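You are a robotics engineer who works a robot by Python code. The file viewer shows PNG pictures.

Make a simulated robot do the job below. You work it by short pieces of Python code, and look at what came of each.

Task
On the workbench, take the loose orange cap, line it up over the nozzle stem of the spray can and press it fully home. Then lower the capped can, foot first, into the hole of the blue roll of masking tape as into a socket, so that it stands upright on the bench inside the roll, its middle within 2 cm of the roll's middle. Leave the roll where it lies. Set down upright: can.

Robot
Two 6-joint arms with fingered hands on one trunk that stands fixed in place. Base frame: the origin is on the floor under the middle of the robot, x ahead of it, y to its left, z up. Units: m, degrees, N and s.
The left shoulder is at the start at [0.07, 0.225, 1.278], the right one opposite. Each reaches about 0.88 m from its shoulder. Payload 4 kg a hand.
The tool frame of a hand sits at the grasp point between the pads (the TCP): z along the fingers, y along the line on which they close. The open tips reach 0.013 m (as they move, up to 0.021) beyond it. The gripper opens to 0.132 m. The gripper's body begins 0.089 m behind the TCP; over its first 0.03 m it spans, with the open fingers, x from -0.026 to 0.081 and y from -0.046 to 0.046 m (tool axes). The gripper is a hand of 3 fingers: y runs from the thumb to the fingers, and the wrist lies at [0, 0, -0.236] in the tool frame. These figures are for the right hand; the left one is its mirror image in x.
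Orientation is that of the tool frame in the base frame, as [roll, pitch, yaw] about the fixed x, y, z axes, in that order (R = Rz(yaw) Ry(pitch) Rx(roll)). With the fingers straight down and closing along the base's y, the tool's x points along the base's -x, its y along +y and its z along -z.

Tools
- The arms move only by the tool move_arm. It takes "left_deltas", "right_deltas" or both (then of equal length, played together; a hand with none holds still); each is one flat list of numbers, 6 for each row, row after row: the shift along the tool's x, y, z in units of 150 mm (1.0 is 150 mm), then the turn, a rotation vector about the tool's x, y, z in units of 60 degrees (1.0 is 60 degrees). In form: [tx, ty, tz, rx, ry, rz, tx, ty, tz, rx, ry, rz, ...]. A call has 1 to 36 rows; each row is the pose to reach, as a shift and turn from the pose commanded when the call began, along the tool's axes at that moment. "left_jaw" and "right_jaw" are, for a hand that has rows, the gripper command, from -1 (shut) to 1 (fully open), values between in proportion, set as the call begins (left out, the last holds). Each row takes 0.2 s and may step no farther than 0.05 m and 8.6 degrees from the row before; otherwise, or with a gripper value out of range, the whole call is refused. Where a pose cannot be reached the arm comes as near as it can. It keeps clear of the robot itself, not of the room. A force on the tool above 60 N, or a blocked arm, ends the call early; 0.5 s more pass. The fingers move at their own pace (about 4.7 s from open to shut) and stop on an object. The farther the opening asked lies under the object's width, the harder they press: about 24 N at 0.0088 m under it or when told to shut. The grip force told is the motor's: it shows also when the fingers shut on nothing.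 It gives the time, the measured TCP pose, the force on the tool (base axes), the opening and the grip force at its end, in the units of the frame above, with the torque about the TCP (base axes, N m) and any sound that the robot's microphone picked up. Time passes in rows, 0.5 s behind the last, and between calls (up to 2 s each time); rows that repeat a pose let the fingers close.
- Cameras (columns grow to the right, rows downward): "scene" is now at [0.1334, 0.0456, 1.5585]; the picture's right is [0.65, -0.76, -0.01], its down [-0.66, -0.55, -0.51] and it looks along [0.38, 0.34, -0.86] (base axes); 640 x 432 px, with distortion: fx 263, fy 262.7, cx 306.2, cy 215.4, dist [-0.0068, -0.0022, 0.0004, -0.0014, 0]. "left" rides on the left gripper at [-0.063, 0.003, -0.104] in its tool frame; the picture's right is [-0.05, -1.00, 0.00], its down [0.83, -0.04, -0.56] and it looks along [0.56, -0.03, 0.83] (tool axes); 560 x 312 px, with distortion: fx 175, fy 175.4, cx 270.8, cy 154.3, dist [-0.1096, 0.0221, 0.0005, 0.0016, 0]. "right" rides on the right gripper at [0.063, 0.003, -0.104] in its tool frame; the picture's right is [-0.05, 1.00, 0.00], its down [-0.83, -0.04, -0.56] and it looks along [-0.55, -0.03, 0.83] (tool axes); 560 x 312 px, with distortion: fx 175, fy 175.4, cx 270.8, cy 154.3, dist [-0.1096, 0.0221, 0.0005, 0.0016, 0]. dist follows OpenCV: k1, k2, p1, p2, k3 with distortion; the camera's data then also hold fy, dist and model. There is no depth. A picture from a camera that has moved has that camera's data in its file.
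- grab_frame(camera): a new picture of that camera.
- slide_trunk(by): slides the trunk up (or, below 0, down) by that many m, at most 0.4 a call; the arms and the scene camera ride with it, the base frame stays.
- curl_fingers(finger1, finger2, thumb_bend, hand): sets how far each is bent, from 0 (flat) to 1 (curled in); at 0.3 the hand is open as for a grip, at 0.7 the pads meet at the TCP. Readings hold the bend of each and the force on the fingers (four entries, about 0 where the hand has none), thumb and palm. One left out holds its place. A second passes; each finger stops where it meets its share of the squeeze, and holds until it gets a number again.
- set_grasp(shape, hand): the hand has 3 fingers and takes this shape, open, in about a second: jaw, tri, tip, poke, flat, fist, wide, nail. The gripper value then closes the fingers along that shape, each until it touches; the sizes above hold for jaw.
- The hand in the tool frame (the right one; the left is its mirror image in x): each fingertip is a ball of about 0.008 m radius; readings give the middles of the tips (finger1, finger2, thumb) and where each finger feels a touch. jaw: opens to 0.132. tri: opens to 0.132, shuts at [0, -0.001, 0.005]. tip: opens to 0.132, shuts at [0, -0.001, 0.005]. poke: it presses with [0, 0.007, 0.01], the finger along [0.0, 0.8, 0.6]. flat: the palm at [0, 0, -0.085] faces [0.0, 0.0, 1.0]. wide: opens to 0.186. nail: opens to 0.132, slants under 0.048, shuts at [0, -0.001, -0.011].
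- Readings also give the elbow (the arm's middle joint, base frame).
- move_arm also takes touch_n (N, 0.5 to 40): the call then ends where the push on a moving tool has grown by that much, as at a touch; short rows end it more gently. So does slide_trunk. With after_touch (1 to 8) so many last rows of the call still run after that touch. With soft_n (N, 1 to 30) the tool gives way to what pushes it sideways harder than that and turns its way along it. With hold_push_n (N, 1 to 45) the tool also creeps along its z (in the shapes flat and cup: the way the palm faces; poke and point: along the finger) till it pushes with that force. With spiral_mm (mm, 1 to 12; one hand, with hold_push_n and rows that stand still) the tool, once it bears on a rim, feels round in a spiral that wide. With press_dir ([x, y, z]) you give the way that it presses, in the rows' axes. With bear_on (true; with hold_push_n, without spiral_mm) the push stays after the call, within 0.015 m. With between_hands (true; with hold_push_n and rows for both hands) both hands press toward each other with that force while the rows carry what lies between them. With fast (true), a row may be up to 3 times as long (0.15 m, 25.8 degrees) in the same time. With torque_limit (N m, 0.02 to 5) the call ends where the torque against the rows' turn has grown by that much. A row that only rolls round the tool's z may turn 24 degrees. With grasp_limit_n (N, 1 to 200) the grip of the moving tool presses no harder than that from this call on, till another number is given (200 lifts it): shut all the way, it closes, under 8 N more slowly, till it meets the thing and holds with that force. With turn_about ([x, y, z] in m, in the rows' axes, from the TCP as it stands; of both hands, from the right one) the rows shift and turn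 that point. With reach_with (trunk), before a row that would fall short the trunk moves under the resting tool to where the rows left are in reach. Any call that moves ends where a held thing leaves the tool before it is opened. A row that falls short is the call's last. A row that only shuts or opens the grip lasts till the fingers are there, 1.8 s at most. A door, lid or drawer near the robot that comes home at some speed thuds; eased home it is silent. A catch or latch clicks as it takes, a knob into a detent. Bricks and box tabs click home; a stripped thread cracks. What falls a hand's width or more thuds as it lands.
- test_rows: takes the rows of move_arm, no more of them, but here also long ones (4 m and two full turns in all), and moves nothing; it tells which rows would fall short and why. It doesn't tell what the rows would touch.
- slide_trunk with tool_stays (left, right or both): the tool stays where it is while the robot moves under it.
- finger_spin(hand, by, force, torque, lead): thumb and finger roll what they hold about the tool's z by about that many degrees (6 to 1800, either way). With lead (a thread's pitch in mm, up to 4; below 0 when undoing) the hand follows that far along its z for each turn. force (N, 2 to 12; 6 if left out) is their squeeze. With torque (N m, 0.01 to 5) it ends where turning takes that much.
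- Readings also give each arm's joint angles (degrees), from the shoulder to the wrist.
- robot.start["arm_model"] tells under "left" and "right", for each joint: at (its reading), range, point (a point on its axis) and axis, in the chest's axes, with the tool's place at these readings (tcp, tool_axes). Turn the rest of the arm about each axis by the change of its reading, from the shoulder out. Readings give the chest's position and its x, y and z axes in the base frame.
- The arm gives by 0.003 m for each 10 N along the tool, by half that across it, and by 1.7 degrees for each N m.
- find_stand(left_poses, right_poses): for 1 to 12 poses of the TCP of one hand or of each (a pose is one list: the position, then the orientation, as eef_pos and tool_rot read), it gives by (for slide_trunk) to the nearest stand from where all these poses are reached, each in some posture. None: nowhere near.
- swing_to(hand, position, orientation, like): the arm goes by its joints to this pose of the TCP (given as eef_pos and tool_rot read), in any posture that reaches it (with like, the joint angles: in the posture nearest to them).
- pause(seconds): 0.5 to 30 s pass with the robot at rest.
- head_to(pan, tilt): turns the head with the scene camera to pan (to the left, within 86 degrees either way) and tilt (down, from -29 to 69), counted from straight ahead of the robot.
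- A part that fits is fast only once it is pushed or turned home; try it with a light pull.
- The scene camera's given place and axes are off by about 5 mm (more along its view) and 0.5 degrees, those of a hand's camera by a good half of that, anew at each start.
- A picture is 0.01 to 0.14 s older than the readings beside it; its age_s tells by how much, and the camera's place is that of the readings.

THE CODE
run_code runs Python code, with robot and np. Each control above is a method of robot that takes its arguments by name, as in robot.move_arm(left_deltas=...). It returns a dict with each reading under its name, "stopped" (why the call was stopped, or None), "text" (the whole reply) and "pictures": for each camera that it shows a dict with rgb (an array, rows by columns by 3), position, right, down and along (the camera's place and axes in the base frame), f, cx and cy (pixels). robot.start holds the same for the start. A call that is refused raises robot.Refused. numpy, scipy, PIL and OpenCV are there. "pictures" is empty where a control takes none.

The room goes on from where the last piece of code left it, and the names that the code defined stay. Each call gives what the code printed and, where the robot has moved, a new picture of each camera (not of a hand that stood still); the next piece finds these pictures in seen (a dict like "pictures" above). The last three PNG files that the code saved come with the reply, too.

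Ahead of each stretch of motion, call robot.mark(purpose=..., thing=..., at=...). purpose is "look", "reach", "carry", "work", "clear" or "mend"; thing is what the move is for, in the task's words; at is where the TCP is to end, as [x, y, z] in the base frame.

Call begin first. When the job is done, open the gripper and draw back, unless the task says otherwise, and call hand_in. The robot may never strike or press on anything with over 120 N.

Request:
begin()

```text
The code runs in /workdir/runs/start0.
time_s: 0.0
left_eef_pos: [0.4557, 0.4277, 1.1728]
left_tool_rot: [179.6, -2.7, 179.4]
left_contact_force: [-0.5, 0.0, -0.6]
left_wrist_torque: [-0.01, 0.02, 0.0]
left_opening: 0.1322
left_finger_force: 0.1
left_shape: jaw
left_bend: [0.3, 0.3, 0.3]
left_finger forces: [0.1, 0.0, 0.1, 0.0, 0.1, 0.1]
left_fingertips: [[-0.0115, 0.0738, 0.005], [0.0118, 0.0734, 0.0048], [-0.0003, -0.075, 0.0039]]
left_joint angles: [171.8, 46.4, 0.0, 103.6, -48.8, -74.3, 99.7]
left_elbow: [0.1324, 0.4578, 1.4931]
right_eef_pos: [0.5466, -0.2248, 1.2401]
right_tool_rot: [-180.0, -0.1, -179.9]
right_contact_force: [0.2, -0.3, 0.2]
right_wrist_torque: [-0.01, -0.01, -0.01]
right_opening: 0.132
right_finger_force: 0.0
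right_shape: jaw
right_bend: [0.3, 0.3, 0.3]
right_finger forces: [0.0, 0.1, 0.0, 0.0, 0.1, 0.1]
right_fingertips: [[0.0119, 0.0738, 0.0052], [-0.012, 0.0732, 0.0053], [-0.0002, -0.0752, 0.0041]]
right_joint angles: [159.5, 0.0, 0.0, 89.7, 0.0, -68.7, -90.0]
right_elbow: [0.2103, -0.2257, 1.5674]
trunk travel left (down, up): [-0.811, 0.029]
chest position: [0.0236, -0.0, 1.2765]
chest axes: [[0.9998, -0.0001, -0.0191], [0.0001, 1.0, -0.0001], [0.0191, 0.0001, 0.9998]]
head pan, tilt: [40.2, 58.4]
at 0 s; pictures: scene, right, left
```

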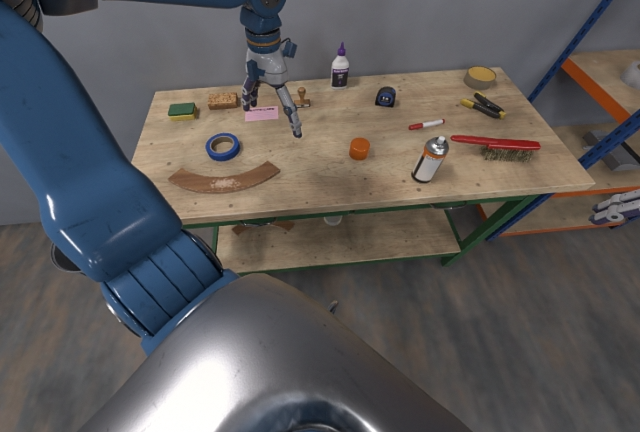

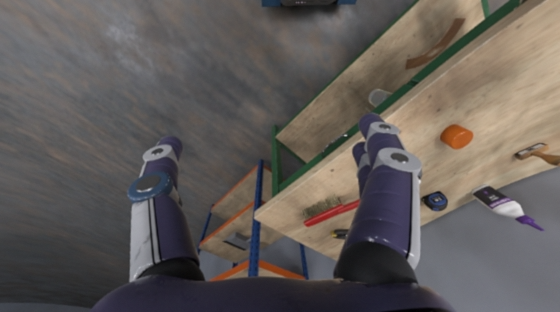

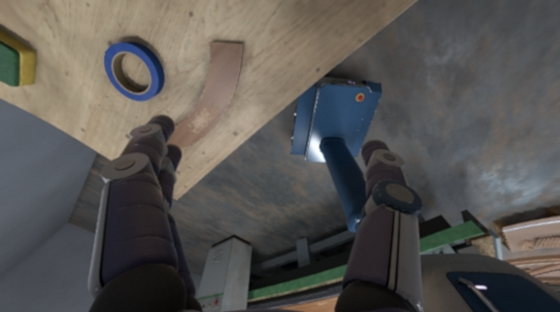

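```python
import cv2, json
from PIL import Image
S=robot.start
for k,v in S.items():
    if k not in('pictures','text'): print(k,v)
for k,p in S['pictures'].items():
    print(k,{a:(b if a!='rgb' else b.shape) for a,b in p.items()})
def save(im,name,crop=None,s=1):
    if crop: im=im[crop[1]:crop[3],crop[0]:crop[2]]
    Image.fromarray(cv2.resize(np.ascontiguousarray(im),None,fx=s,fy=s,interpolation=cv2.INTER_CUBIC)).save(name)
save(S['pictures']['scene']['rgb'],'a.png',(120,30,600,240),3)
save(S['pictures']['scene']['rgb'],'b.png',(335,120,465,195),10)
save(S['pictures']['right']['rgb'],'c.png',(280,60,560,260),4)
```

```text
stopped None
time_s 0.0
left_eef_pos [0.4557, 0.4277, 1.1728]
left_tool_rot [179.6, -2.7, 179.4]
left_contact_force [-0.5, 0.0, -0.6]
left_wrist_torque [-0.01, 0.02, 0.0]
left_opening 0.1322
left_finger_force 0.1
left_shape jaw
left_bend [0.3, 0.3, 0.3]
left_finger forces [0.1, 0.0, 0.1, 0.0, 0.1, 0.1]
left_fingertips [[-0.0115, 0.0738, 0.005], [0.0118, 0.0734, 0.0048], [-0.0003, -0.075, 0.0039]]
left_joint angles [171.8, 46.4, 0.0, 103.6, -48.8, -74.3, 99.7]
left_elbow [0.1324, 0.4578, 1.4931]
right_eef_pos [0.5466, -0.2248, 1.2401]
right_tool_rot [-180.0, -0.1, -179.9]
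right_contact_force [0.2, -0.3, 0.2]
right_wrist_torque [-0.01, -0.01, -0.01]
right_opening 0.132
right_finger_force 0.0
right_shape jaw
right_bend [0.3, 0.3, 0.3]
right_finger forces [0.0, 0.1, 0.0, 0.0, 0.1, 0.1]
right_fingertips [[0.0119, 0.0738, 0.0052], [-0.012, 0.0732, 0.0053], [-0.0002, -0.0752, 0.0041]]
right_joint angles [159.5, 0.0, 0.0, 89.7, 0.0, -68.7, -90.0]
right_elbow [0.2103, -0.2257, 1.5674]
trunk travel left (down, up) [-0.811, 0.029]
chest position [0.0236, -0.0, 1.2765]
chest axes [[0.9998, -0.0001, -0.0191], [0.0001, 1.0, -0.0001], [0.0191, 0.0001, 0.9998]]
head pan, tilt [40.2, 58.4]
arm_model {'left': {'at': [171.75, 46.37, 0.0, 103.56, -48.83, -74.27, 99.67], 'range': [[-66.0, 170.0], [-23.0, 147.0], [0.0, 0.0], [2.0, 144.0], [-164.0, 164.0], [-115.0, 115.0], [-172.0, 172.0]], 'point': [[0.0456, 0.1548, 0.0014], [0.0456, 0.2248, 0.0014], [0.054, 0.2949, 0.0676], [0.1031, 0.4583, 0.2185], [0.2086, 0.4622, 0.209], [0.4124, 0.4255, 0.1482], [0.4119, 0.426, 0.0932]], 'axis': [[0.0, -1.0, -0.0001], [-0.9922, 0.0, 0.1246], [0.0, 0.0, 0.0], [-0.0902, 0.6901, -0.7181], [-0.9444, 0.1696, 0.2816], [-0.1786, -0.9839, -0.0064], [0.0097, -0.0083, 0.9999]], 'slides': [False, False, False, False, False, False, False], 'tcp': [0.4101, 0.4275, -0.0881], 'tool_axes': [[-0.9999, 0.0108, 0.0098], [0.0109, 0.9999, 0.0082], [-0.0097, 0.0083, -0.9999]]}, 'right': {'at': [159.5, 0.0, 0.0, 89.74, 0.0, -68.75, -90.0], 'range': [[-66.0, 170.0], [-23.0, 147.0], [0.0, 0.0], [2.0, 144.0], [-164.0, 164.0], [-115.0, 115.0], [-172.0, 172.0]], 'point': [[0.0456, -0.1552, 0.0013], [0.0456, -0.2252, 0.0013], [0.0778, -0.2252, 0.0926], [0.1811, -0.2252, 0.2956], [0.2869, -0.2252, 0.2906], [0.4908, -0.2252, 0.2197], [0.4929, -0.2252, 0.1648]], 'axis': [[0.0, -1.0, -0.0001], [0.9432,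 0.0, -0.3323], [0.0, 0.0, 0.0], [0.0, 1.0, 0.0001], [0.9446, 0.0, -0.3281], [0.0, -1.0, -0.0001], [0.0366, 0.0001, -0.9993]], 'slides': [False, False, False, False, False, False, False], 'tcp': [0.4995, -0.2252, -0.0164], 'tool_axes': [[-0.9993, 0.0001, -0.0366], [0.0001, 1.0, 0.0001], [0.0366, 0.0001, -0.9993]]}}
scene {'position': array([0.1334, 0.0456, 1.5585]), 'right': array([ 0.6459, -0.7634, -0.0122]), 'down': array([-0.6601, -0.5503, -0.5113]), 'along': array([ 0.3836,  0.3383, -0.8593]), 'f': 263.0, 'cx': 306.2, 'cy': 215.4, 'fy': 262.7, 'dist': array([-0.0068, -0.0022,  0.0004, -0.0014,  0.    ]), 'model': 'radial', 'age_s': 0.026, 'rgb': (432, 640, 3)}
right {'position': array([ 0.4847, -0.2197,  1.3446]), 'right': array([ 0.0519,  0.9986, -0.0017]), 'down': array([ 0.8306, -0.0422,  0.5553]), 'along': array([ 0.5544, -0.0302, -0.8316]), 'f': 175.0, 'cx': 270.8, 'cy': 154.3, 'fy': 175.4, 'dist': array([-0.1096,  0.0221,  0.0005,  0.0016,  0.    ]), 'model': 'radial', 'age_s': 0.043, 'rgb': (312, 560, 3)}
left {'position': array([0.5224, 0.4285, 1.2724]), 'right': array([ 0.0421, -0.999 , -0.0111]), 'down': array([-0.8037, -0.0405,  0.5937]), 'along': array([-0.5936, -0.0161, -0.8046]), 'f': 175.0, 'cx': 270.8, 'cy': 154.3, 'fy': 175.4, 'dist': array([-0.1096,  0.0221,  0.0005,  0.0016,  0.    ]), 'model': 'radial', 'age_s': 0.03, 'rgb': (312, 560, 3)}
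at 0 s; pictures: a.png, b.png, c.png
```

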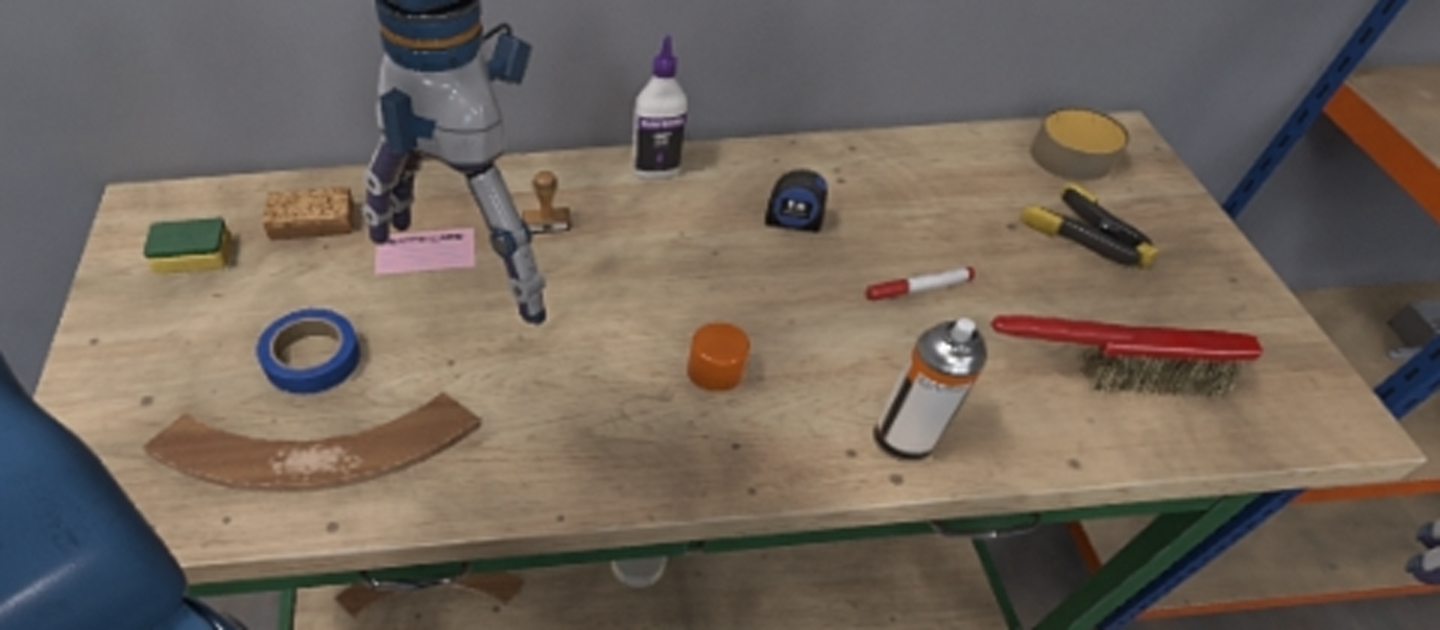

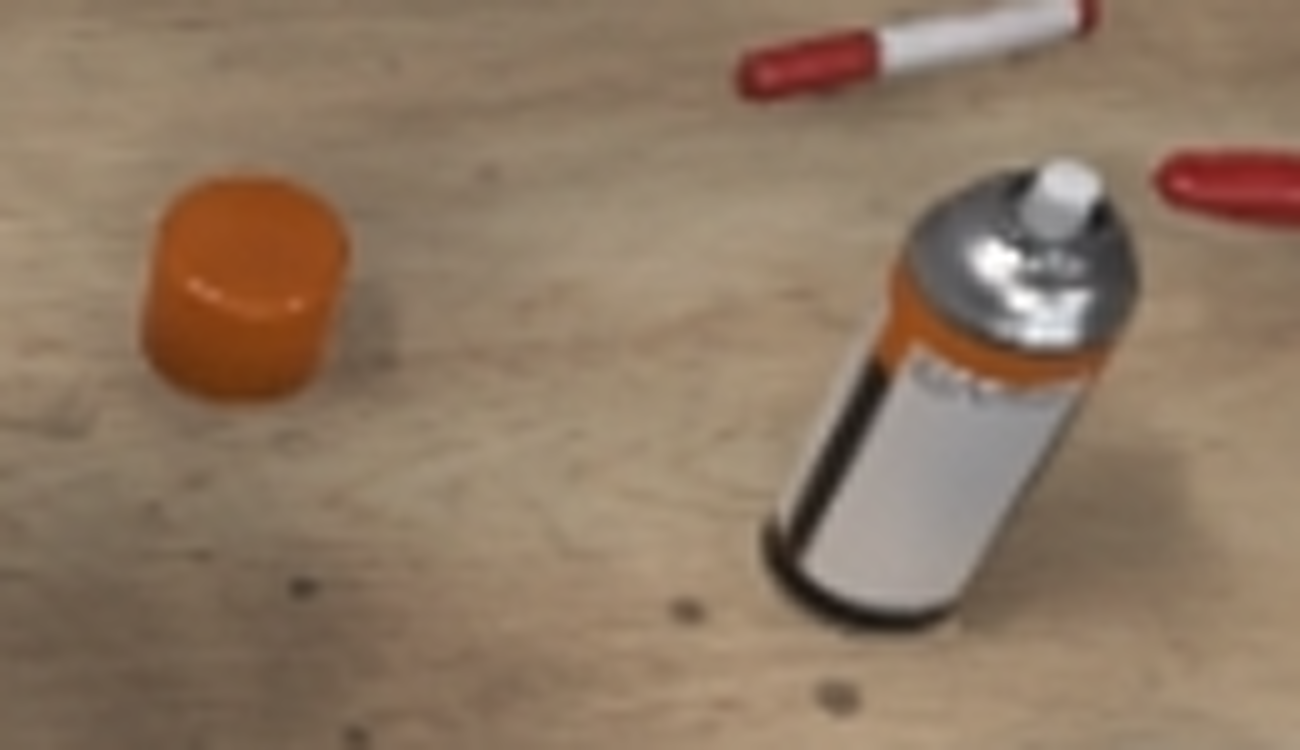

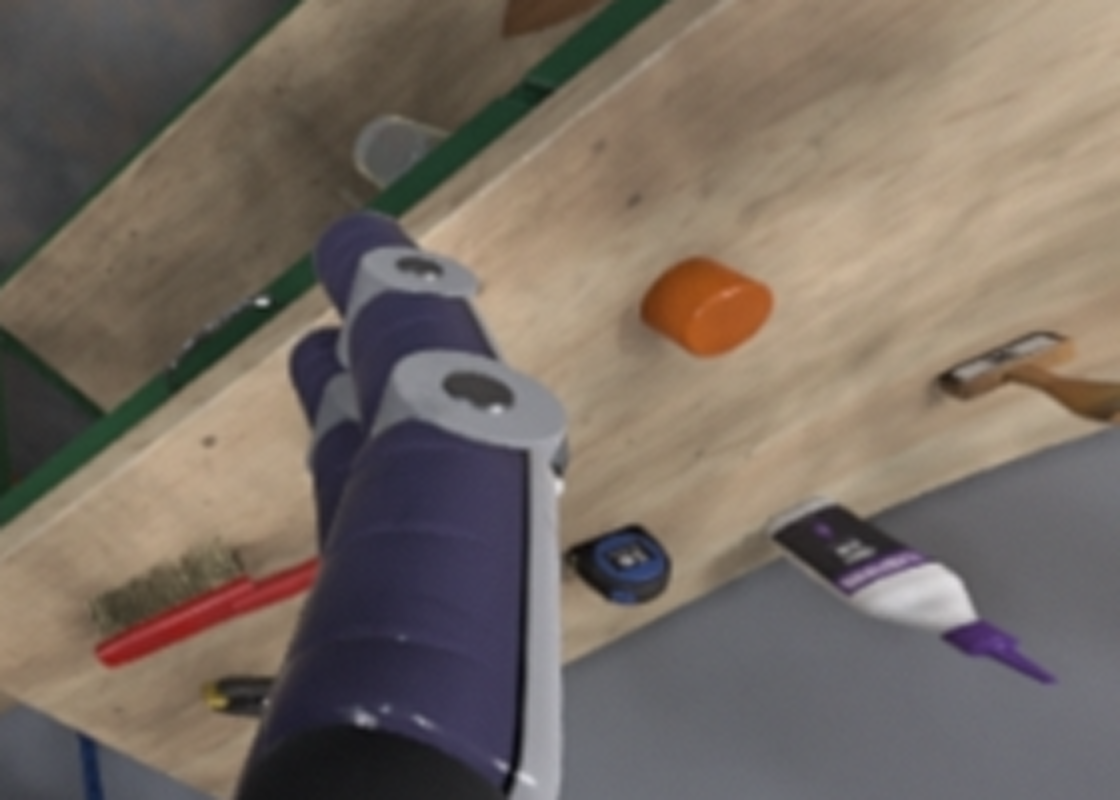

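```python
from scipy.spatial.transform import Rotation as Rot
from scipy.optimize import least_squares
np.set_printoptions(precision=4,suppress=True,linewidth=160)
def K(p): return np.array([[p['f'],0,p['cx']],[0,p['fy'],p['cy']],[0,0,1.]])
def Rc(p):
    M=np.array([p['right'],p['down'],p['along']]).T
    u,_,vt=np.linalg.svd(M); return u@vt
def ray(p,uv):
    n=cv2.undistortPointsIter(np.array(uv,float).reshape(-1,1,2),K(p),np.array(p['dist']),None,None,(3,100,1e-9)).reshape(-1,2)
    d=np.c_[n,np.ones(len(n))]@Rc(p).T
    d/=np.linalg.norm(d,axis=1)[:,None]
    return d[0] if np.ndim(uv)==1 else d
def proj(p,X):
    X=np.array(X,float); c=(X.reshape(-1,3)-p['position'])@Rc(p)
    uv=cv2.projectPoints(c,np.zeros(3),np.zeros(3),K(p),np.array(p['dist']))[0].reshape(-1,2)
    return uv[0] if X.ndim==1 else uv
def onz(p,uv,z):
    d=ray(p,uv); return p['position']+d*((z-p['position'][2])/d[...,2])[...,None]
def tri(*obs):
    A=np.zeros((3,3));b=np.zeros(3)
    for p,uv in obs:
        d=ray(p,uv);M=np.eye(3)-np.outer(d,d);A+=M;b+=M@p['position']
    X=np.linalg.solve(A,b); return X,[np.round(proj(p,X)-uv,1) for p,uv in obs]
P0=S['pictures'];sc,le,ri=P0['scene'],P0['left'],P0['right']
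def px(c,s,x,y): return (c[0]+(x+.5)/s-.5,c[1]+(y+.5)/s-.5)
A_=lambda x,y:px((120,30),3,x,y);B_=lambda x,y:px((335,120),10,x,y);C_=lambda x,y:px((280,60),4,x,y)
print('cap top',tri((sc,B_(253,243)),(ri,C_(731,318))))
print('glue tip',tri((sc,A_(668,37)),(ri,C_(1055,681))))
print('knot',tri((sc,A_(736,446)),(ri,C_(634,200))))
print('knot2',tri((sc,A_(752,491)),(ri,C_(598,146))))
print('knot3',tri((sc,A_(1075,464)),(ri,C_(208,441))))
print('tape',tri((sc,A_(308,342)),(le,(132,70))))
print('wood',tri((sc,A_(446,394)),(le,(212,41))),tri((sc,A_(481,422)),(le,(244,42))))
save(le['rgb'],'a.png',(0,0,280,200),5)
save(sc['rgb'],'b.png',(160,120,290,200),10)
```

```text
cap top (array([0.7307, 0.3309, 0.938 ]), [array([-0. ,  0.1]), array([0.1, 0.1])])
glue tip (array([0.9952, 0.6101, 1.067 ]), [array([ 0.2, -0.6]), array([-0.6, -0.7])])
knot (array([0.6552, 0.2513, 0.8948]), [array([-0. ,  0.1]), array([0.1, 0.1])])
knot2 (array([0.6163, 0.2058, 0.8946]), [array([-0. ,  0.2]), array([0.1, 0.2])])
knot3 (array([ 0.8599, -0.0357,  0.8947]), [array([-0.2,  0.8]), array([0.3, 0.7])])
tape (array([0.4573, 0.7115, 0.9116]), [array([-0.7, -0.6]), array([ 1.4, -0.6])])
wood (array([0.5065, 0.5401, 0.9006]), [array([-0.7, -0.2]), array([ 1. , -0.8])]) (array([0.5041, 0.4821, 0.898 ]), [array([-0.1, -0. ]), array([ 0.1, -0.1])])
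at 0 s; pictures: a.png, b.png
```

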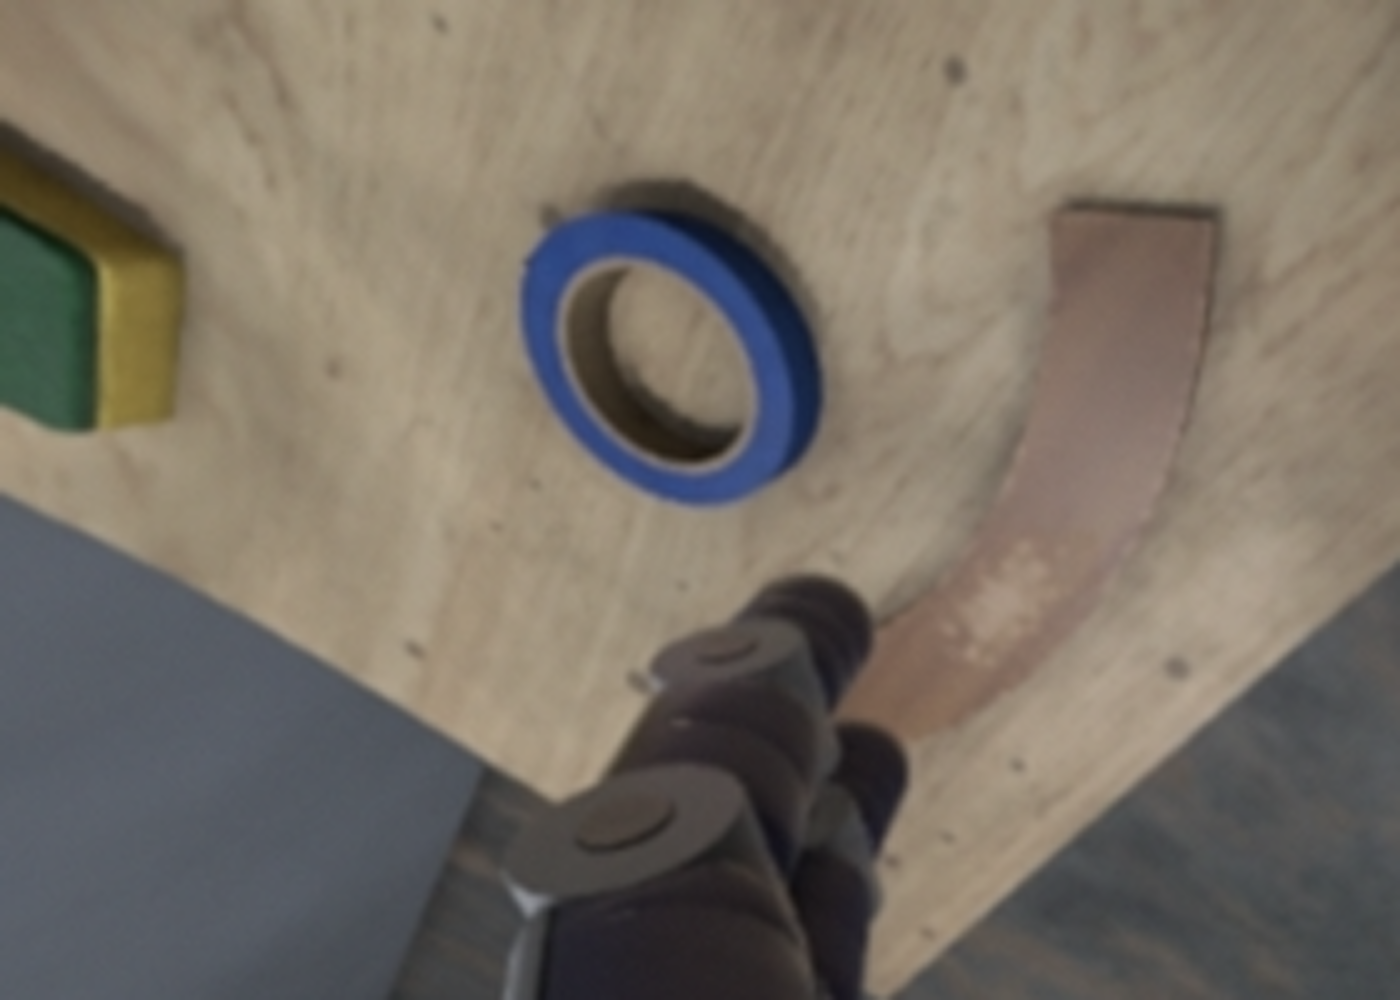

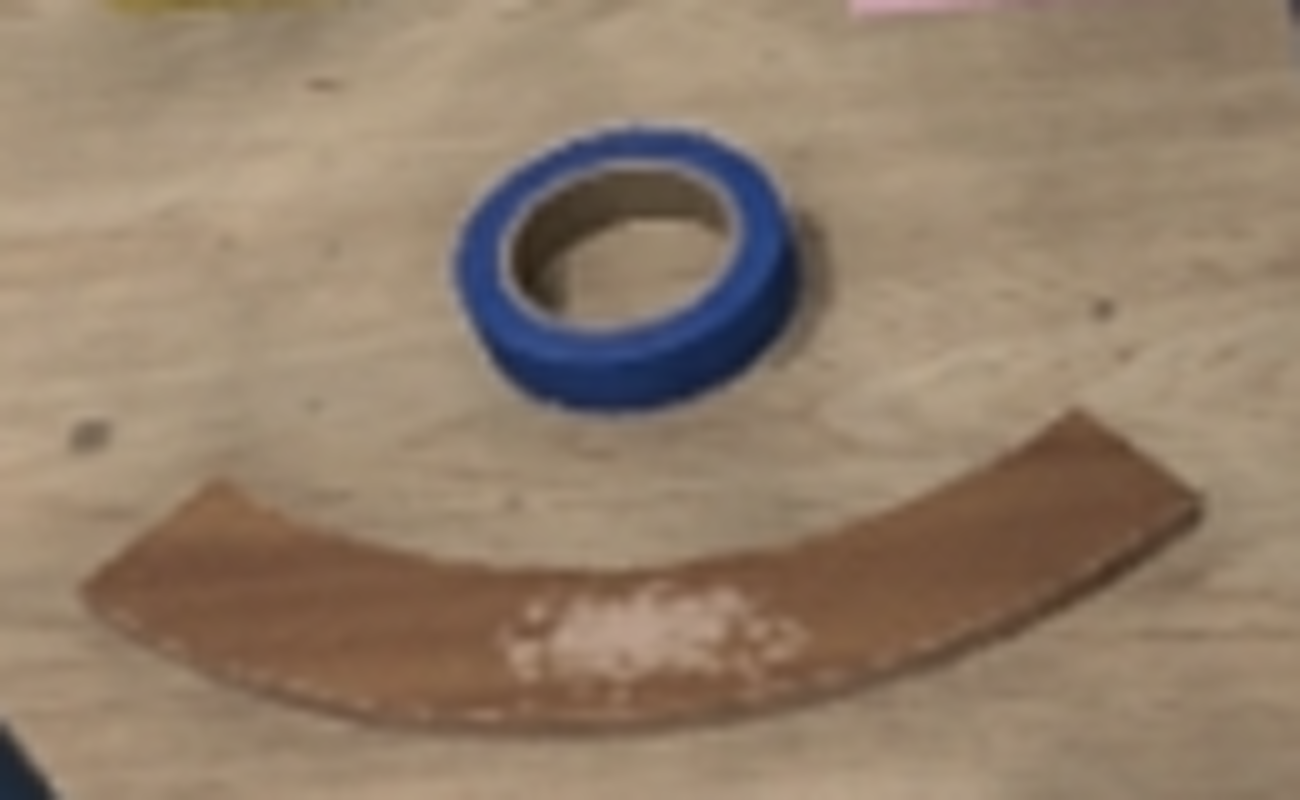

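```python
def fitc(p,uvs,z):
    Q=onz(p,np.array(uvs),z)[:,:2]
    r=least_squares(lambda a:np.linalg.norm(Q-a[:2],axis=1)-a[2],[*Q.mean(0),.03])
    return r.x,np.abs(r.fun).max()
L_=lambda x,y:px((0,0),5,x,y);T_=lambda x,y:px((160,120),10,x,y)
print('knots',tri((sc,T_(1102,309)),(le,L_(955,70))),tri((sc,T_(90,436)),(le,L_(640,682))),tri((sc,A_(333,527)),(le,L_(1177,667))),tri((sc,A_(226,520)),(le,L_(1019,766))))
zb=.893
print('can foot',fitc(sc,[B_(*q) for q in[(760,545),(775,580),(810,610),(850,628),(900,633),(945,620)]],zb))
for z in (1.02,1.03,1.04,1.05,1.06):
    print(z,'rim',fitc(sc,[B_(*q) for q in[(903,250),(920,295),(965,335),(1040,355),(1105,340),(1138,280),(1115,205),(1010,170),(935,200)]],z))
for z in (1.05,1.06,1.07,1.08,1.09): print(z,onz(sc,B_(1070,180),z))
print('cap top',fitc(sc,[B_(*q) for q in[(160,240),(190,192),(250,172),(315,190),(350,245),(325,292),(255,313),(190,290)]],.938))
print('cap foot',fitc(sc,[B_(*q) for q in[(140,325),(155,365),(190,394),(240,406),(295,393),(322,365)]],zb))
for z in (.912,.917):
  print('tape in',fitc(le,[L_(*q) for q in[(565,320),(580,277),(620,260),(680,280),(735,340),(753,400),(735,447),(685,464),(620,435),(578,375)]],z),
   fitc(sc,[T_(*q) for q in[(510,265),(540,205),(590,175),(650,167),(710,185),(731,230),(700,285),(640,320),(580,327),(528,305)]],z))
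  print('tape out',fitc(le,[L_(*q) for q in[(520,300),(545,237),(615,210),(690,235),(765,310),(795,400),(772,478),(700,505),(610,475),(545,395)]],z))
for q in [(187,567),(1425,458),(1143,112),(105,185)]: print(onz(sc,A_(*q),zb))
print('brush',onz(sc,A_(995,324),.92))
```

```text
knots (array([0.5513, 0.5789, 0.8891]), [array([-0.6, -0.1]), array([ 0.9, -0.8])]) (array([0.29  , 0.8021, 0.8961]), [array([-1.4, -1.4]), array([ 2.3, -1. ])]) (array([0.3089, 0.5083, 0.8966]), [array([-1.4, -0.5]), array([ 1.5, -1. ])]) (array([0.2454, 0.5985, 0.8977]), [array([-1.5, -0.8]), array([ 1.6, -1. ])])
can foot (array([0.7866, 0.1213, 0.0343]), np.float64(0.0002546468431045973))
1.02 rim (array([0.7853, 0.122 , 0.0347]), np.float64(0.003987020226113688))
1.03 rim (array([0.7732, 0.1206, 0.0341]), np.float64(0.003912980862473797))
1.04 rim (array([0.7611, 0.1191, 0.0334]), np.float64(0.003838941499045522))
1.05 rim (array([0.749 , 0.1177, 0.0328]), np.float64(0.0037649021355813175))
1.06 rim (array([0.7369, 0.1163, 0.0322]), np.float64(0.0036908627716370976))
1.05 [0.7852 0.122  1.05  ]
1.06 [0.7723 0.1205 1.06  ]
1.07 [0.7595 0.119  1.07  ]
1.08 [0.7467 0.1175 1.08  ]
1.09 [0.7339 0.116  1.09  ]
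cap top (array([0.7323, 0.3309, 0.0314]), np.float64(0.001377661187748333))
cap foot (array([0.7337, 0.3319, 0.0318]), np.float64(0.0006193117451789715))
tape in (array([0.4499, 0.7186, 0.0402]), np.float64(0.001173787094173942)) (array([0.4541, 0.7077, 0.0378]), np.float64(0.0016931640810106188))
tape out (array([0.4489, 0.7191, 0.0591]), np.float64(0.0018877682382841265))
tape in (array([0.4509, 0.7146, 0.0397]), np.float64(0.0011575025886384274)) (array([0.4516, 0.7026, 0.0376]), np.float64(0.0016800692320229557))
tape out (array([0.4499, 0.7151, 0.0583]), np.float64(0.001861578334532446))
[0.188  0.5811 0.893 ]
[ 1.1134 -0.3194  0.893 ]
[1.5696 0.1395 0.893 ]
[0.4866 1.1802 0.893 ]
brush [0.9727 0.1156 0.92  ]
at 0 s; pictures: none, as the robot has not moved
```

```python
AM=S['arm_model']['left']
IDX=[0,1,3,4,5,6]
def fk(q,st=S,pts=False):
    R=np.eye(3);t=np.zeros(3);PP=[]
    for i in range(7):
        a=np.array(AM['axis'][i]);p=np.array(AM['point'][i]);PP.append(R@p+t)
        if i==2: continue
        r=Rot.from_rotvec(a/np.linalg.norm(a)*np.radians(q[i]-AM['at'][i])).as_matrix()
        t=t+R@(p-r@p);R=R@r
    C=np.array(st['chest axes']).T;c=np.array(st['chest position'])
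    pos=C@(R@np.array(AM['tcp'])+t)+c;RR=C@R@np.array(AM['tool_axes']).T
    return (pos,RR,np.array(PP)@C.T+c) if pts else (pos,RR)
def eul(R): return Rot.from_matrix(R).as_euler('xyz',degrees=True)
def Rof(e): return Rot.from_euler('xyz',e,degrees=True).as_matrix()
q0=np.array(S['left_joint angles']);p,R=fk(q0);print(p,eul(R))
def ori(th,yaw): return Rot.from_euler('z',yaw,degrees=True).as_matrix()@Rot.from_euler('y',-th,degrees=True).as_matrix()@np.diag([-1.,1,-1])
def ik(p,R,q,st=S):
    def f(x):
        qq=np.zeros(7);qq[IDX]=x;a,b=fk(qq,st)
        return np.r_[a-p,.2*Rot.from_matrix(b@R.T).as_rotvec()]
    r=least_squares(f,np.array(q)[IDX],x_scale=10,method='lm');qq=np.zeros(7);qq[IDX]=r.x
    return qq,np.linalg.norm(r.fun)
def follow(q,p0,R0,p1,R1,n=15):
    rv=Rot.from_matrix(R1@R0.T).as_rotvec();m=999
    for s in np.linspace(0,1,n)[1:]:
        q,e=ik(p0+(p1-p0)*s,Rot.from_rotvec(rv*s).as_matrix()@R0,q);m=min(m,abs(q[5]))
    return q,e,m
for th in (35,45,55):
  for yc,yk,yr in((0,0,30),(-20,-20,10),(-30,-30,0),(-25,-40,0),(40,30,52)):
    print(th,yc,yk,yr);q=q0;pp,RR=fk(q0)
    for nm,p1,y in(('cap',[.732,.331,.922],yc),('over',[.787,.121,1.10],yk),('can',[.787,.121,.99],yk),('roll',[.452,.712,.99],yr)):
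        p1=np.array(p1);R1=ori(th,y);q,e,m=follow(q,pp,RR,p1,R1);pp,RR=p1,R1
        print('   ',nm,np.round(q),round(e,4),round(m))
```

```text
[0.4317 0.4272 1.1806] [179.6038  -1.6669 179.3876]
35 0 0 30
    cap [108.  13.   0.  69.  42.  -6.  36.] 0.0 6
    over [120. -11.   0.  57.  -2. -29. 103.] 0.0 6
    can [108. -11.   0.  53. -10. -20. 110.] 0.0 20
    roll [165.  90.   0.  74. -96. -49. 109.] 0.0386 5
35 -20 -20 10
    cap [105.  18.   0.  62.  50. -21.   8.] 0.0 19
    over [119.  -6.   0.  56.  22. -31.  61.] 0.0 20
    can [107.  -6.   0.  53.  26. -22.  55.] 0.0 22
    roll [163.  90.   0.  63. -65. -49.  62.] 0.0333 2
35 -30 -30 0
    cap [102.  19.   0.  55.  47. -31.   3.] 0.0 25
    over [117.  -4.   0.  52.  28. -36.  45.] 0.0 29
    can [105.  -4.   0.  48.  34. -29.  38.] 0.0 29
    roll [161.  90.   0.  59. -54. -51.  44.] 0.024 9
35 -25 -40 0
    cap [104.  19.   0.  59.  48. -26.   5.] 0.0 22
    over [114.  -2.   0.  45.  31. -45.  34.] 0.0 26
    can [101.  -2.   0.  41.  36. -38.  27.] 0.0 38
    roll [161.  90.   0.  59. -54. -51.  44.] 0.024 13
35 40 30 52
    cap [104.   2.   0.  61. -58. -25. 177.] 0.0 21
    over [111. -17.   0.  38. -25. -50. 149.] 0.0 26
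    can [ 98. -16.   0.  32. -33. -45. 156.] 0.0 45
    roll [ 164.   90.    0.   85. -119.  -58.  151.] 0.0216 21
45 0 0 30
    cap [108.  14.   0.  76. -28.  14. 104.] 0.0 2
    over [124. -13.   0.  69. 166.  10. -64.] 0.0 1
    can [110. -12.   0.  65. 104.   5.  -2.] 0.0 5
    roll [161.  90.   0.  78.  72.  40. -58.] 0.0597 7
45 -20 -20 10
    cap [105.  20.   0.  68.  90. -23. -34.] 0.0 12
    over [123.  -6.   0.  69.  53. -16.  30.] 0.0 15
    can [110.  -5.   0.  64.  83. -12.  -2.] 0.0 12
    roll [ 155.   90.    0.   58.  319.  -40. -319.] 0.0502 9
45 -30 -30 0
    cap [102.  22.   0.  61.  73. -31. -25.] 0.0 18
    over [121.  -2.   0.  64.  55. -25.  18.] 0.0 24
    can [108.  -2.   0.  59.  72. -21.  -1.] 0.0 21
    roll [ 153.   90.    0.   55.  152.   46. -157.] 0.0357 3
45 -25 -40 0
    cap [104.  21.   0.  65.  81. -27. -29.] 0.0 15
    over [118.   0.   0.  58.  53. -35.  12.] 0.0 26
    can [104.   0.   0.  52.  63. -31.  -1.] 0.0 31
    roll [153.  90.   0.  55. -28. -46.  23.] 0.0358 8
45 40 30 52
    cap [104.  -0.   0.  67. -91. -27. 212.] 0.0 19
    over [116. -20.   0.  51. -41. -40. 167.] 0.0 27
    can [102. -19.   0.  45. -54. -37. 179.] 0.0 37
    roll [ 159.   90.    0.   91. -138.  -56.  169.] 0.0321 26
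55 0 0 30
    cap [ 106.   15.    0.   80. -199.  -30.  275.] 0.0 6
    over [ 125.  -14.    0.   78. -146.   -9.  250.] 0.0 9
    can [ 110.  -13.    0.   71. -154.  -17.  256.] 0.0 9
    roll [ 148.   90.    0.   87. -162.  -32.  179.] 0.0723 22
55 -20 -20 10
    cap [103.  22.   0.  71. 113. -33. -58.] 0.0 7
    over [124.  -5.   0.  77. 117. -16. -35.] 0.0 16
    can [109.  -5.   0.  70. 138. -20. -57.] 0.0 17
    roll [ 141.   90.    0.   56.  368.  -36. -361.] 0.0573 9
55 -30 -30 0
    cap [ 99.  24.   0.  63.  92. -38. -44.] 0.0 14
    over [122.  -1.   0.  72.  95. -24. -23.] 0.0 24
    can [107.  -1.   0.  66. 111. -26. -41.] 0.0 24
    roll [ 141.   90.    0.   53.  187.   45. -185.] 0.0389 10
55 -25 -40 0
    cap [101.  23.   0.  67. 102. -35. -51.] 0.0 10
    over [118.   2.   0.  65.  79. -33. -16.] 0.0 32
    can [104.   2.   0.  58.  91. -33. -29.] 0.0 33
    roll [141.  90.   0.  53.   7. -45.  -5.] 0.0389 10
55 40 30 52
    cap [ 101.   -2.    0.   70. -111.  -36.  233.] 0.0 21
    over [117. -23.   0.  59. -62. -36. 190.] 0.0 33
    can [101. -21.   0.  50. -76. -38. 202.] 0.0 36
    roll [ 151.   90.    0.   96. -160.  -57.  190.] 0.0339 34
at 0 s; pictures: none, as the robot has not moved
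```

```python
def pose(r): return np.array(r['left_eef_pos']),Rof(r['left_tool_rot'])
p,R=pose(S)
def draw(pic,name,crop,s,curves=(),dots=()):
    im=pic['rgb'][crop[1]:crop[3],crop[0]:crop[2]]
    im=cv2.resize(np.ascontiguousarray(im).astype(np.uint8),None,fx=s,fy=s,interpolation=cv2.INTER_CUBIC)
    T=lambda X:(proj(pic,np.array(X).reshape(-1,3))-np.array(crop[:2])+.5)*s-.5
    for c in curves:
        for u in T(c): cv2.circle(im,(int(round(u[0])),int(round(u[1]))),1,(0,255,0),-1)
    for c in dots:
        for u in T(c): cv2.circle(im,(int(round(u[0])),int(round(u[1]))),4,(255,0,0),-1)
    Image.fromarray(im).save(name)
tips=np.array(S['left_fingertips'])@R.T+p
draw(sc,'a.png',(220,0,330,150),6,dots=[tips,p,p+R@[0,0,-.085],le['position']])
draw(le,'b.png',(0,0,560,312),2.5,dots=[tips,p])
_fk=fk;pm,Rm=_fk(q0);DR=R@Rm.T;Dt=p-DR@pm
def fk(q,st=S):
    a,b=_fk(q,st);return DR@a+Dt,DR@b
for th in (20,25,30,35,45):
    print(th)
    for nm,pt,ys in (('cap',[.732,.331,.925],(-30,-15,0)),('over',[.787,.121,1.10],(-30,-15,0)),('can',[.787,.121,.995],(-30,-15,0)),('roll',[.452,.712,.995],(-45,-30,-15,0,60,80,100)),('rollup',[.452,.712,1.06],(-45,-30,-15,0))):
        for y in ys:
            q,e=ik(np.array(pt),ori(th,y),[150,60,0,60,-50,-60,60+y] if 'roll' in nm else [110,0,0,50,20,-30,60])
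            print('  ',nm,y,np.round(q),round(e,4))
```

```text
20
   cap -30 [105.  16.   0.  53.  17. -38.  32.] 0.0
   cap -15 [108.  14.   0.  59.  11. -31.  52.] 0.0
   cap 0 [109.  12.   0.  62.   1. -27.  77.] 0.0
   over -30 [113.  -6.   0.  36.  12. -58.  61.] 0.0
   over -15 [116.  -8.   0.  40.   7. -54.  80.] 0.0
   over 0 [116. -10.   0.  40.   1. -54. 100.] 0.0
   can -30 [103.  -6.   0.  35.  12. -49.  60.] 0.0
   can -15 [105.  -8.   0.  40.   6. -45.  80.] 0.0
   can 0 [105. -10.   0.  39.  -1. -45. 101.] 0.0
   roll -45 [122.  67.   0.  39. -10. -71. -14.] 0.0
   roll -30 [142.  75.   0.  51. -32. -63.  10.] 0.0
   roll -15 [169.  90.   0.  59. -68. -67.  39.] 0.0025
   roll 0 [170.  90.   0.  62. -74. -65.  58.] 0.0122
   roll 60 [ 171.   90.    0.   78. -103.  -69.  142.] 0.0082
   roll 80 [155.  77.   0.  78. -92. -61. 166.] 0.0
   roll 100 [141.  65.   0.  72. -77. -58. 183.] 0.0
   rollup -45 [138.  69.   0.  41. -24. -77.  -7.] 0.0
   rollup -30 [159.  78.   0.  53. -48. -73.  18.] 0.0
   rollup -15 [183.  90.   0.  59. -76. -79.  42.] 0.0056
   rollup 0 [183.  90.   0.  62. -81. -77.  60.] 0.0151
25
   cap -30 [107.  18.   0.  58.  26. -32.  22.] 0.0
   cap -15 [110.  16.   0.  65.  20. -23.  43.] 0.0
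   cap 0 [111.  13.   0.  68.   4. -17.  73.] 0.0
   over -30 [119.  -6.   0.  48.  17. -48.  56.] 0.0
   over -15 [121.  -8.   0.  52.  10. -43.  77.] 0.0
   over 0 [121. -11.   0.  52.   1. -43. 100.] 0.0
   can -30 [108.  -6.   0.  47.  19. -39.  53.] 0.0
   can -15 [110.  -8.   0.  51.  10. -34.  76.] 0.0
   can 0 [110. -11.   0.  50.  -2. -34. 103.] 0.0
   roll -45 [116.  67.   0.  34.   1. -75. -19.] 0.0
   roll -30 [144.  78.   0.  50. -30. -63.   7.] 0.0
   roll -15 [167.  90.   0.  57. -61. -65.  34.] 0.0092
   roll 0 [168.  90.   0.  60. -68. -63.  53.] 0.022
   roll 60 [ 170.   90.    0.   80. -109.  -68.  147.] 0.0167
   roll 80 [ 160.   81.    0.   83. -105.  -65.  173.] 0.0
   roll 100 [141.  64.   0.  75. -84. -59. 190.] 0.0
   rollup -45 [134.  69.   0.  37. -15. -80. -11.] 0.0
   rollup -30 [167.  83.   0.  52. -52. -74.  18.] 0.0
   rollup -15 [181.  90.   0.  56. -70. -77.  38.] 0.0132
   rollup 0 [182.  90.   0.  59. -77. -75.  57.] 0.0256
30
   cap -30 [108.  19.   0.  63.  37. -29.  10.] 0.0
   cap -15 [111.  17.   0.  70.  36. -17.  25.] 0.0
   cap 0 [112.  14.   0.  73.  14.  -9.  63.] 0.0
   over -30 [122.  -5.   0.  57.  24. -39.  50.] 0.0
   over -15 [124.  -8.   0.  60.  15. -33.  73.] 0.0
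   over 0 [124. -12.   0.  60.   1. -33. 101.] 0.0
   can -30 [111.  -5.   0.  55.  28. -30.  44.] 0.0
   can -15 [113.  -8.   0.  59.  16. -24.  71.] 0.0
   can 0 [113. -12.   0.  58.  -4. -24. 105.] 0.0
   roll -45 [106.  67.   0.  26.  15. -81. -24.] 0.0
   roll -30 [184.  99.   0.  49. -70. -77.  15.] 0.0
   roll -15 [165.  90.   0.  54. -53. -63.  27.] 0.0148
   roll 0 [166.  90.   0.  57. -61. -60.  47.] 0.031
   roll 60 [ 168.   90.    0.   84. -115.  -66.  153.] 0.0241
   roll 80 [ 168.   90.    0.   87. -120.  -72.  175.] 0.0002
   roll 100 [140.  63.   0.  78. -91. -59. 197.] 0.0
   rollup -45 [127.  69.   0.  31.  -5. -83. -16.] 0.0
   rollup -30 [179.  90.   0.  51. -60. -78.  17.] 0.0013
   rollup -15 [179.  90.   0.  53. -64. -75.  33.] 0.0199
   rollup 0 [181.  90.   0.  56. -71. -73.  52.] 0.0355
35
   cap -30 [109.  21.   0.  66.  51. -27.  -5.] 0.0
   cap -15 [112.  19.   0.  74.  63. -14.  -3.] 0.0
   cap 0 [113.  15.   0.  78. -85.   3. 161.] 0.0
   over -30 [124.  -4.   0.  63.  33. -32.  40.] 0.0
   over -15 [127.  -8.   0.  67.  22. -24.  66.] 0.0
   over 0 [127. -13.   0.  67.   0. -24. 102.] 0.0
   can -30 [113.  -4.   0.  61.  42. -24.  29.] 0.0
   can -15 [115.  -8.   0.  65.  28. -15.  59.] 0.0
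   can 0 [115. -12.   0.  65. -10. -15. 111.] 0.0
   roll -45 [ 85.  65.   0.  11.  38. -91. -25.] 0.001
   roll -30 [143.  82.   0.  47. -20. -64.  -2.] 0.0
   roll -15 [161.  90.   0.  51. -43. -62.  20.] 0.0191
   roll 0 [163.  90.   0.  55. -51. -57.  39.] 0.0388
   roll 60 [ 166.   90.    0.   87. -122.  -66.  160.] 0.0302
   roll 80 [ 166.   90.    0.   90. -126.  -73.  180.] 0.0019
   roll 100 [138.  61.   0.  81. -96. -60. 204.] 0.0
   rollup -45 [116.  69.   0.  24.  10. -88. -20.] 0.0
   rollup -30 [176.  90.   0.  48. -52. -78.  12.] 0.0036
   rollup -15 [177.  90.   0.  49. -56. -74.  27.] 0.0255
   rollup 0 [179.  90.   0.  53. -65. -70.  47.] 0.0447
45
   cap -30 [108.  24.   0.  70.  78. -29. -34.] 0.0
   cap -15 [111.  21.   0.  79. 113. -20. -55.] 0.0
   cap 0 [112.  16.   0.  84. -21.  18.  95.] 0.0
   over -30 [127.  -3.   0.  74.  65. -23.   7.] 0.0
   over -15 [129.  -8.   0.  78.  66. -11.  22.] 0.0
   over 0 [130. -14.   0.  78. -15.  -6. 119.] 0.0
   can -30 [114.  -3.   0.  70.  86. -20. -16.] 0.0
   can -15 [116.  -8.   0.  74. 120.  -9. -34.] 0.0
   can 0 [116. -14.   0.  74.  55.   6.  48.] 0.0
   roll -45 [ 232.  113.    0.   11. -102.  -98.  -19.] 0.0112
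   roll -30 [177. 100.   0.  42. -47. -74.   1.] 0.0
   roll -15 [152.  90.   0.  47. -20. -60.   4.] 0.0231
   roll 0 [153.  90.   0.  50. -24. -53.  18.] 0.0495
   roll 60 [ 161.   90.    0.   94. -140.  -65.  177.] 0.0373
   roll 80 [ 162.   90.    0.   96. -139.  -74.  191.] 0.0012
   roll 100 [ 133.   57.    0.   84. -105.  -62.  216.] 0.0
   rollup -45 [ 94.  69.   0.  11.  38. -98. -23.] 0.0061
   rollup -30 [168.  90.   0.  42. -35. -77.   2.] 0.0052
   rollup -15 [169.  90.   0.  43. -36. -72.  14.] 0.0331
   rollup 0 [171.  90.   0.  47. -45. -66.  31.] 0.0594
at 0 s; pictures: a.png, b.png
```

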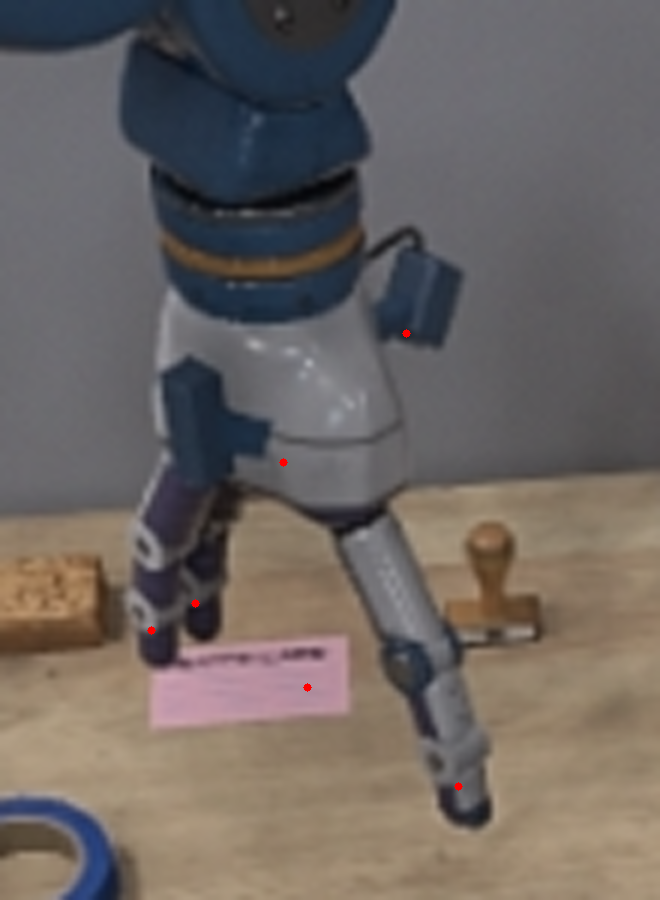

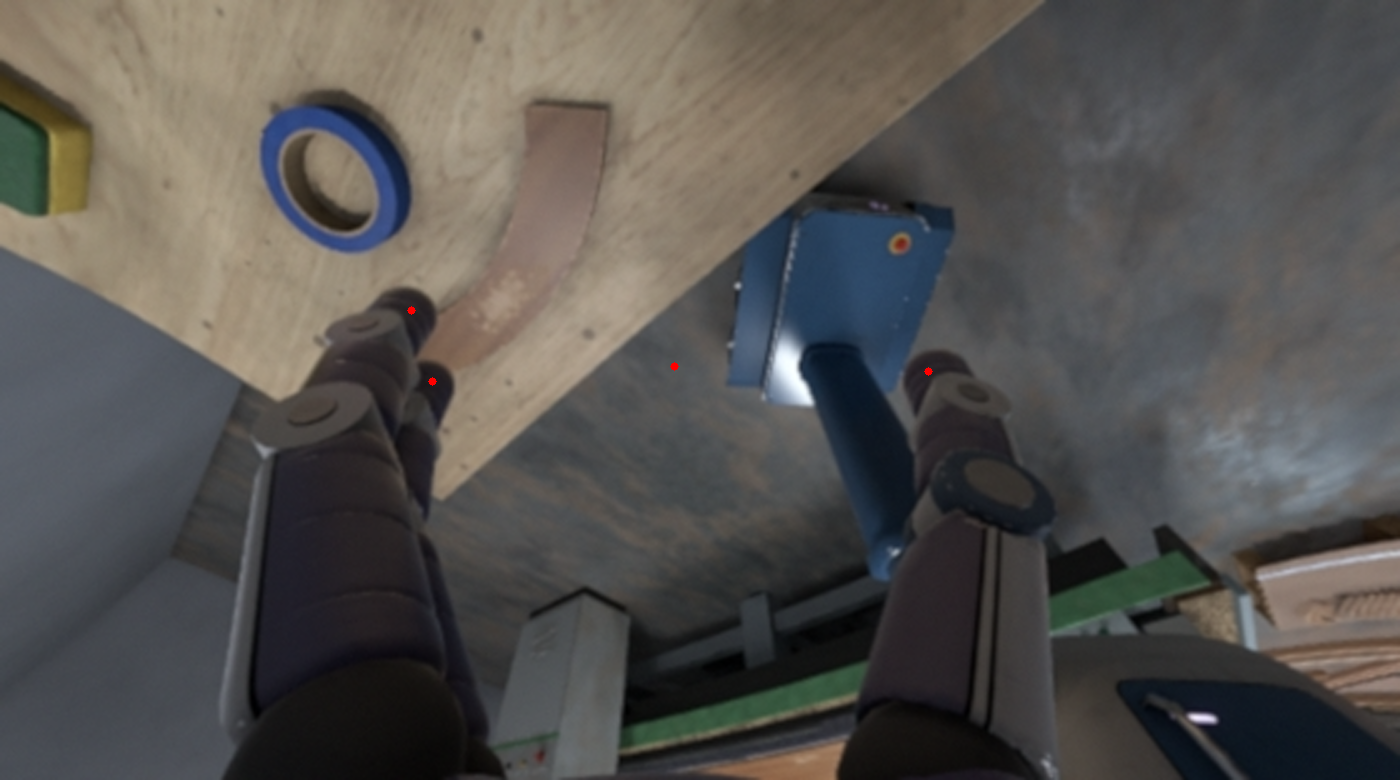

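```python
def rows(p0,R0,poses):
    out=[]
    for p,R in poses:
        out+=list(R0.T@(np.array(p)-p0)/.15)+list(np.degrees(Rot.from_matrix(R0.T@R).as_rotvec())/60)
    return [float(x) for x in out]
p0,R0=pose(S)
for th,yc,yk,yr in((20,-15,-15,-38),(30,-25,-25,-38),(35,-30,-30,-36),(40,-30,-30,-36)):
    seq=[([.70,.345,1.03],ori(th,yc)),([.732,.331,.925],ori(th,yc)),([.74,.30,1.10],ori(th,yc)),([.787,.121,1.10],ori(th,yk)),([.787,.121,1.04],ori(th,yk)),([.787,.121,.99],ori(th,yk)),([.77,.15,1.06],ori(th,yk)),([.62,.45,1.06],ori(th,yr)),([.452,.712,1.05],ori(th,yr)),([.452,.712,.99],ori(th,yr))]
    r=robot.test_rows(left_deltas=rows(p0,R0,seq));print(th,r['text'])
print(r)
```

```text
20 left hand would fall short: row 6 (row 6: the arm is stretched; short by 0.011 m and 0.0 degrees; another posture of the arm reaches the last pose; with reach_with the robot looks for a place from which the rows are in reach)
left fingertips at the last pose, as now bent (base frame): [[0.506, 0.763, 0.99], [0.489, 0.776, 0.982], [0.405, 0.652, 0.987]]
30 every row is in reach
left fingertips at the last pose, as now bent (base frame): [[0.506, 0.763, 0.992], [0.49, 0.775, 0.98], [0.406, 0.652, 0.987]]
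35 every row is in reach
left fingertips at the last pose, as now bent (base frame): [[0.504, 0.765, 0.994], [0.488, 0.776, 0.98], [0.408, 0.65, 0.987]]
40 every row is in reach
left fingertips at the last pose, as now bent (base frame): [[0.504, 0.765, 0.995], [0.489, 0.776, 0.979], [0.409, 0.65, 0.987]]
{'stopped': None, 'text': 'every row is in reach\nleft fingertips at the last pose, as now bent (base frame): [[0.504, 0.765, 0.995], [0.489, 0.776, 0.979], [0.409, 0.65, 0.987]]', 'every row is in reach': '', 'left fingertips at the last pose, as now bent (base frame)': [[0.504, 0.765, 0.995], [0.489, 0.776, 0.979], [0.409, 0.65, 0.987]], 'pictures': {}}
at 0 s; pictures: scene
```

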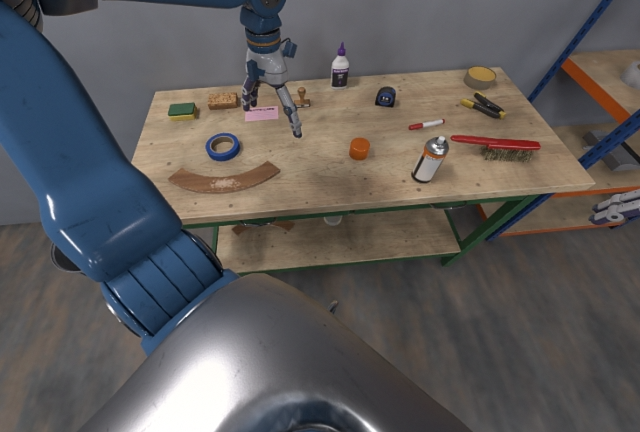

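```python
from scipy.special import comb
cur=S;LOG=[S]
def path(p0,R0,ctrl,R1,step=.04,dang=7,ease=True,nmin=2,rot_end=1.):
    C=np.array([p0]+[np.array(c,float) for c in ctrl]);n=len(C)-1
    t=np.linspace(0,1,400);B=sum(comb(n,i)*((1-t)**(n-i)*t**i)[:,None]*C[i] for i in range(n+1))
    s=np.r_[0,np.cumsum(np.linalg.norm(np.diff(B,axis=0),axis=1))];L=s[-1]
    rv=Rot.from_matrix(R1@R0.T).as_rotvec();A=np.degrees(np.linalg.norm(rv))/rot_end
    N=max(nmin,int(np.ceil(max(L/step,A/dang))))
    w=np.r_[.35,.7,np.ones(max(N-2,0)),.7,.3] if ease else np.ones(N)
    u=np.cumsum(w)/w.sum()
    return [(np.array([np.interp(x*L,s,B[:,k]) for k in range(3)]),Rot.from_rotvec(rv*min(1,x/rot_end)).as_matrix()@R0) for x in u]
def show(r):
    print({k:v for k,v in r.items() if k not in('pictures','text') and not k.startswith('right')})
def go(poses,frm=None,**kw):
    global cur
    p0,R0=frm or pose(cur)
    cur=robot.move_arm(left_deltas=rows(p0,R0,poses),**kw);LOG.append(cur);show(cur);return cur
jaw=lambda w:w/.132*2-1
RG=ori(35,-30);capc=np.array([.732,.331,.922])
pre=capc-.09*RG[:,2]+[0,0,.01]
ps=path(*pose(cur),[pre-.10*RG[:,2],pre],RG,rot_end=.9)
print(len(ps),pre,robot.test_rows(left_deltas=rows(*pose(cur),ps))['text'])
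robot.mark(purpose='reach',thing='orange cap',at=pre.tolist())
r1=go(ps,left_jaw=jaw(.105))
save(r1['pictures']['left']['rgb'],'a.png',None,2.5)
```

```text
10 [0.6873 0.3568 1.0057] every row is in reach
left fingertips at the last pose, as now bent (base frame): [[0.734, 0.415, 1.01], [0.717, 0.425, 0.996], [0.65, 0.291, 1.003]]
{'stopped': None, 'time_s': 3.2, 'left_eef_pos': [0.6866, 0.3571, 1.0065], 'left_tool_rot': [180.0, 35.2, 150.0], 'left_contact_force': [-0.6, 0.5, 0.5], 'left_wrist_torque': [0.01, -0.02, -0.04], 'left_opening': 0.105, 'left_finger_force': 0.1, 'left_shape': 'jaw', 'left_bend': [0.38, 0.38, 0.39], 'left_finger forces': [0.0, 0.0, 0.1, 0.1, 0.0, 0.0], 'left_fingertips': [[-0.0116, 0.0597, 0.0056], [0.0125, 0.0606, 0.0061], [0.0002, -0.061, 0.0044]], 'left_joint angles': [127.1, 30.6, 0.0, 82.5, 31.9, -23.3, 3.7], 'left_elbow': [0.3093, 0.3916, 1.4209], "left joints allow a turn about the tool's z of": [180.0, -160.0], 'trunk travel left (down, up)': [-0.811, 0.029], 'chest position': [0.0236, 0.0001, 1.2765], 'chest axes': [[0.9998, -0.0001, -0.019], [0.0001, 1.0, -0.0003], [0.019, 0.0002, 0.9998]], 'head pan, tilt': [40.2, 58.4]}
Traceback (most recent call last):
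  File "code7", line 26, in <module>
    save(r1['pictures']['left']['rgb'],'a.png',None,2.5)
         ~~~~~~~~~~~~~~^^^^^^^^
KeyError: 'left'
at 3 s; pictures: scene, left
```

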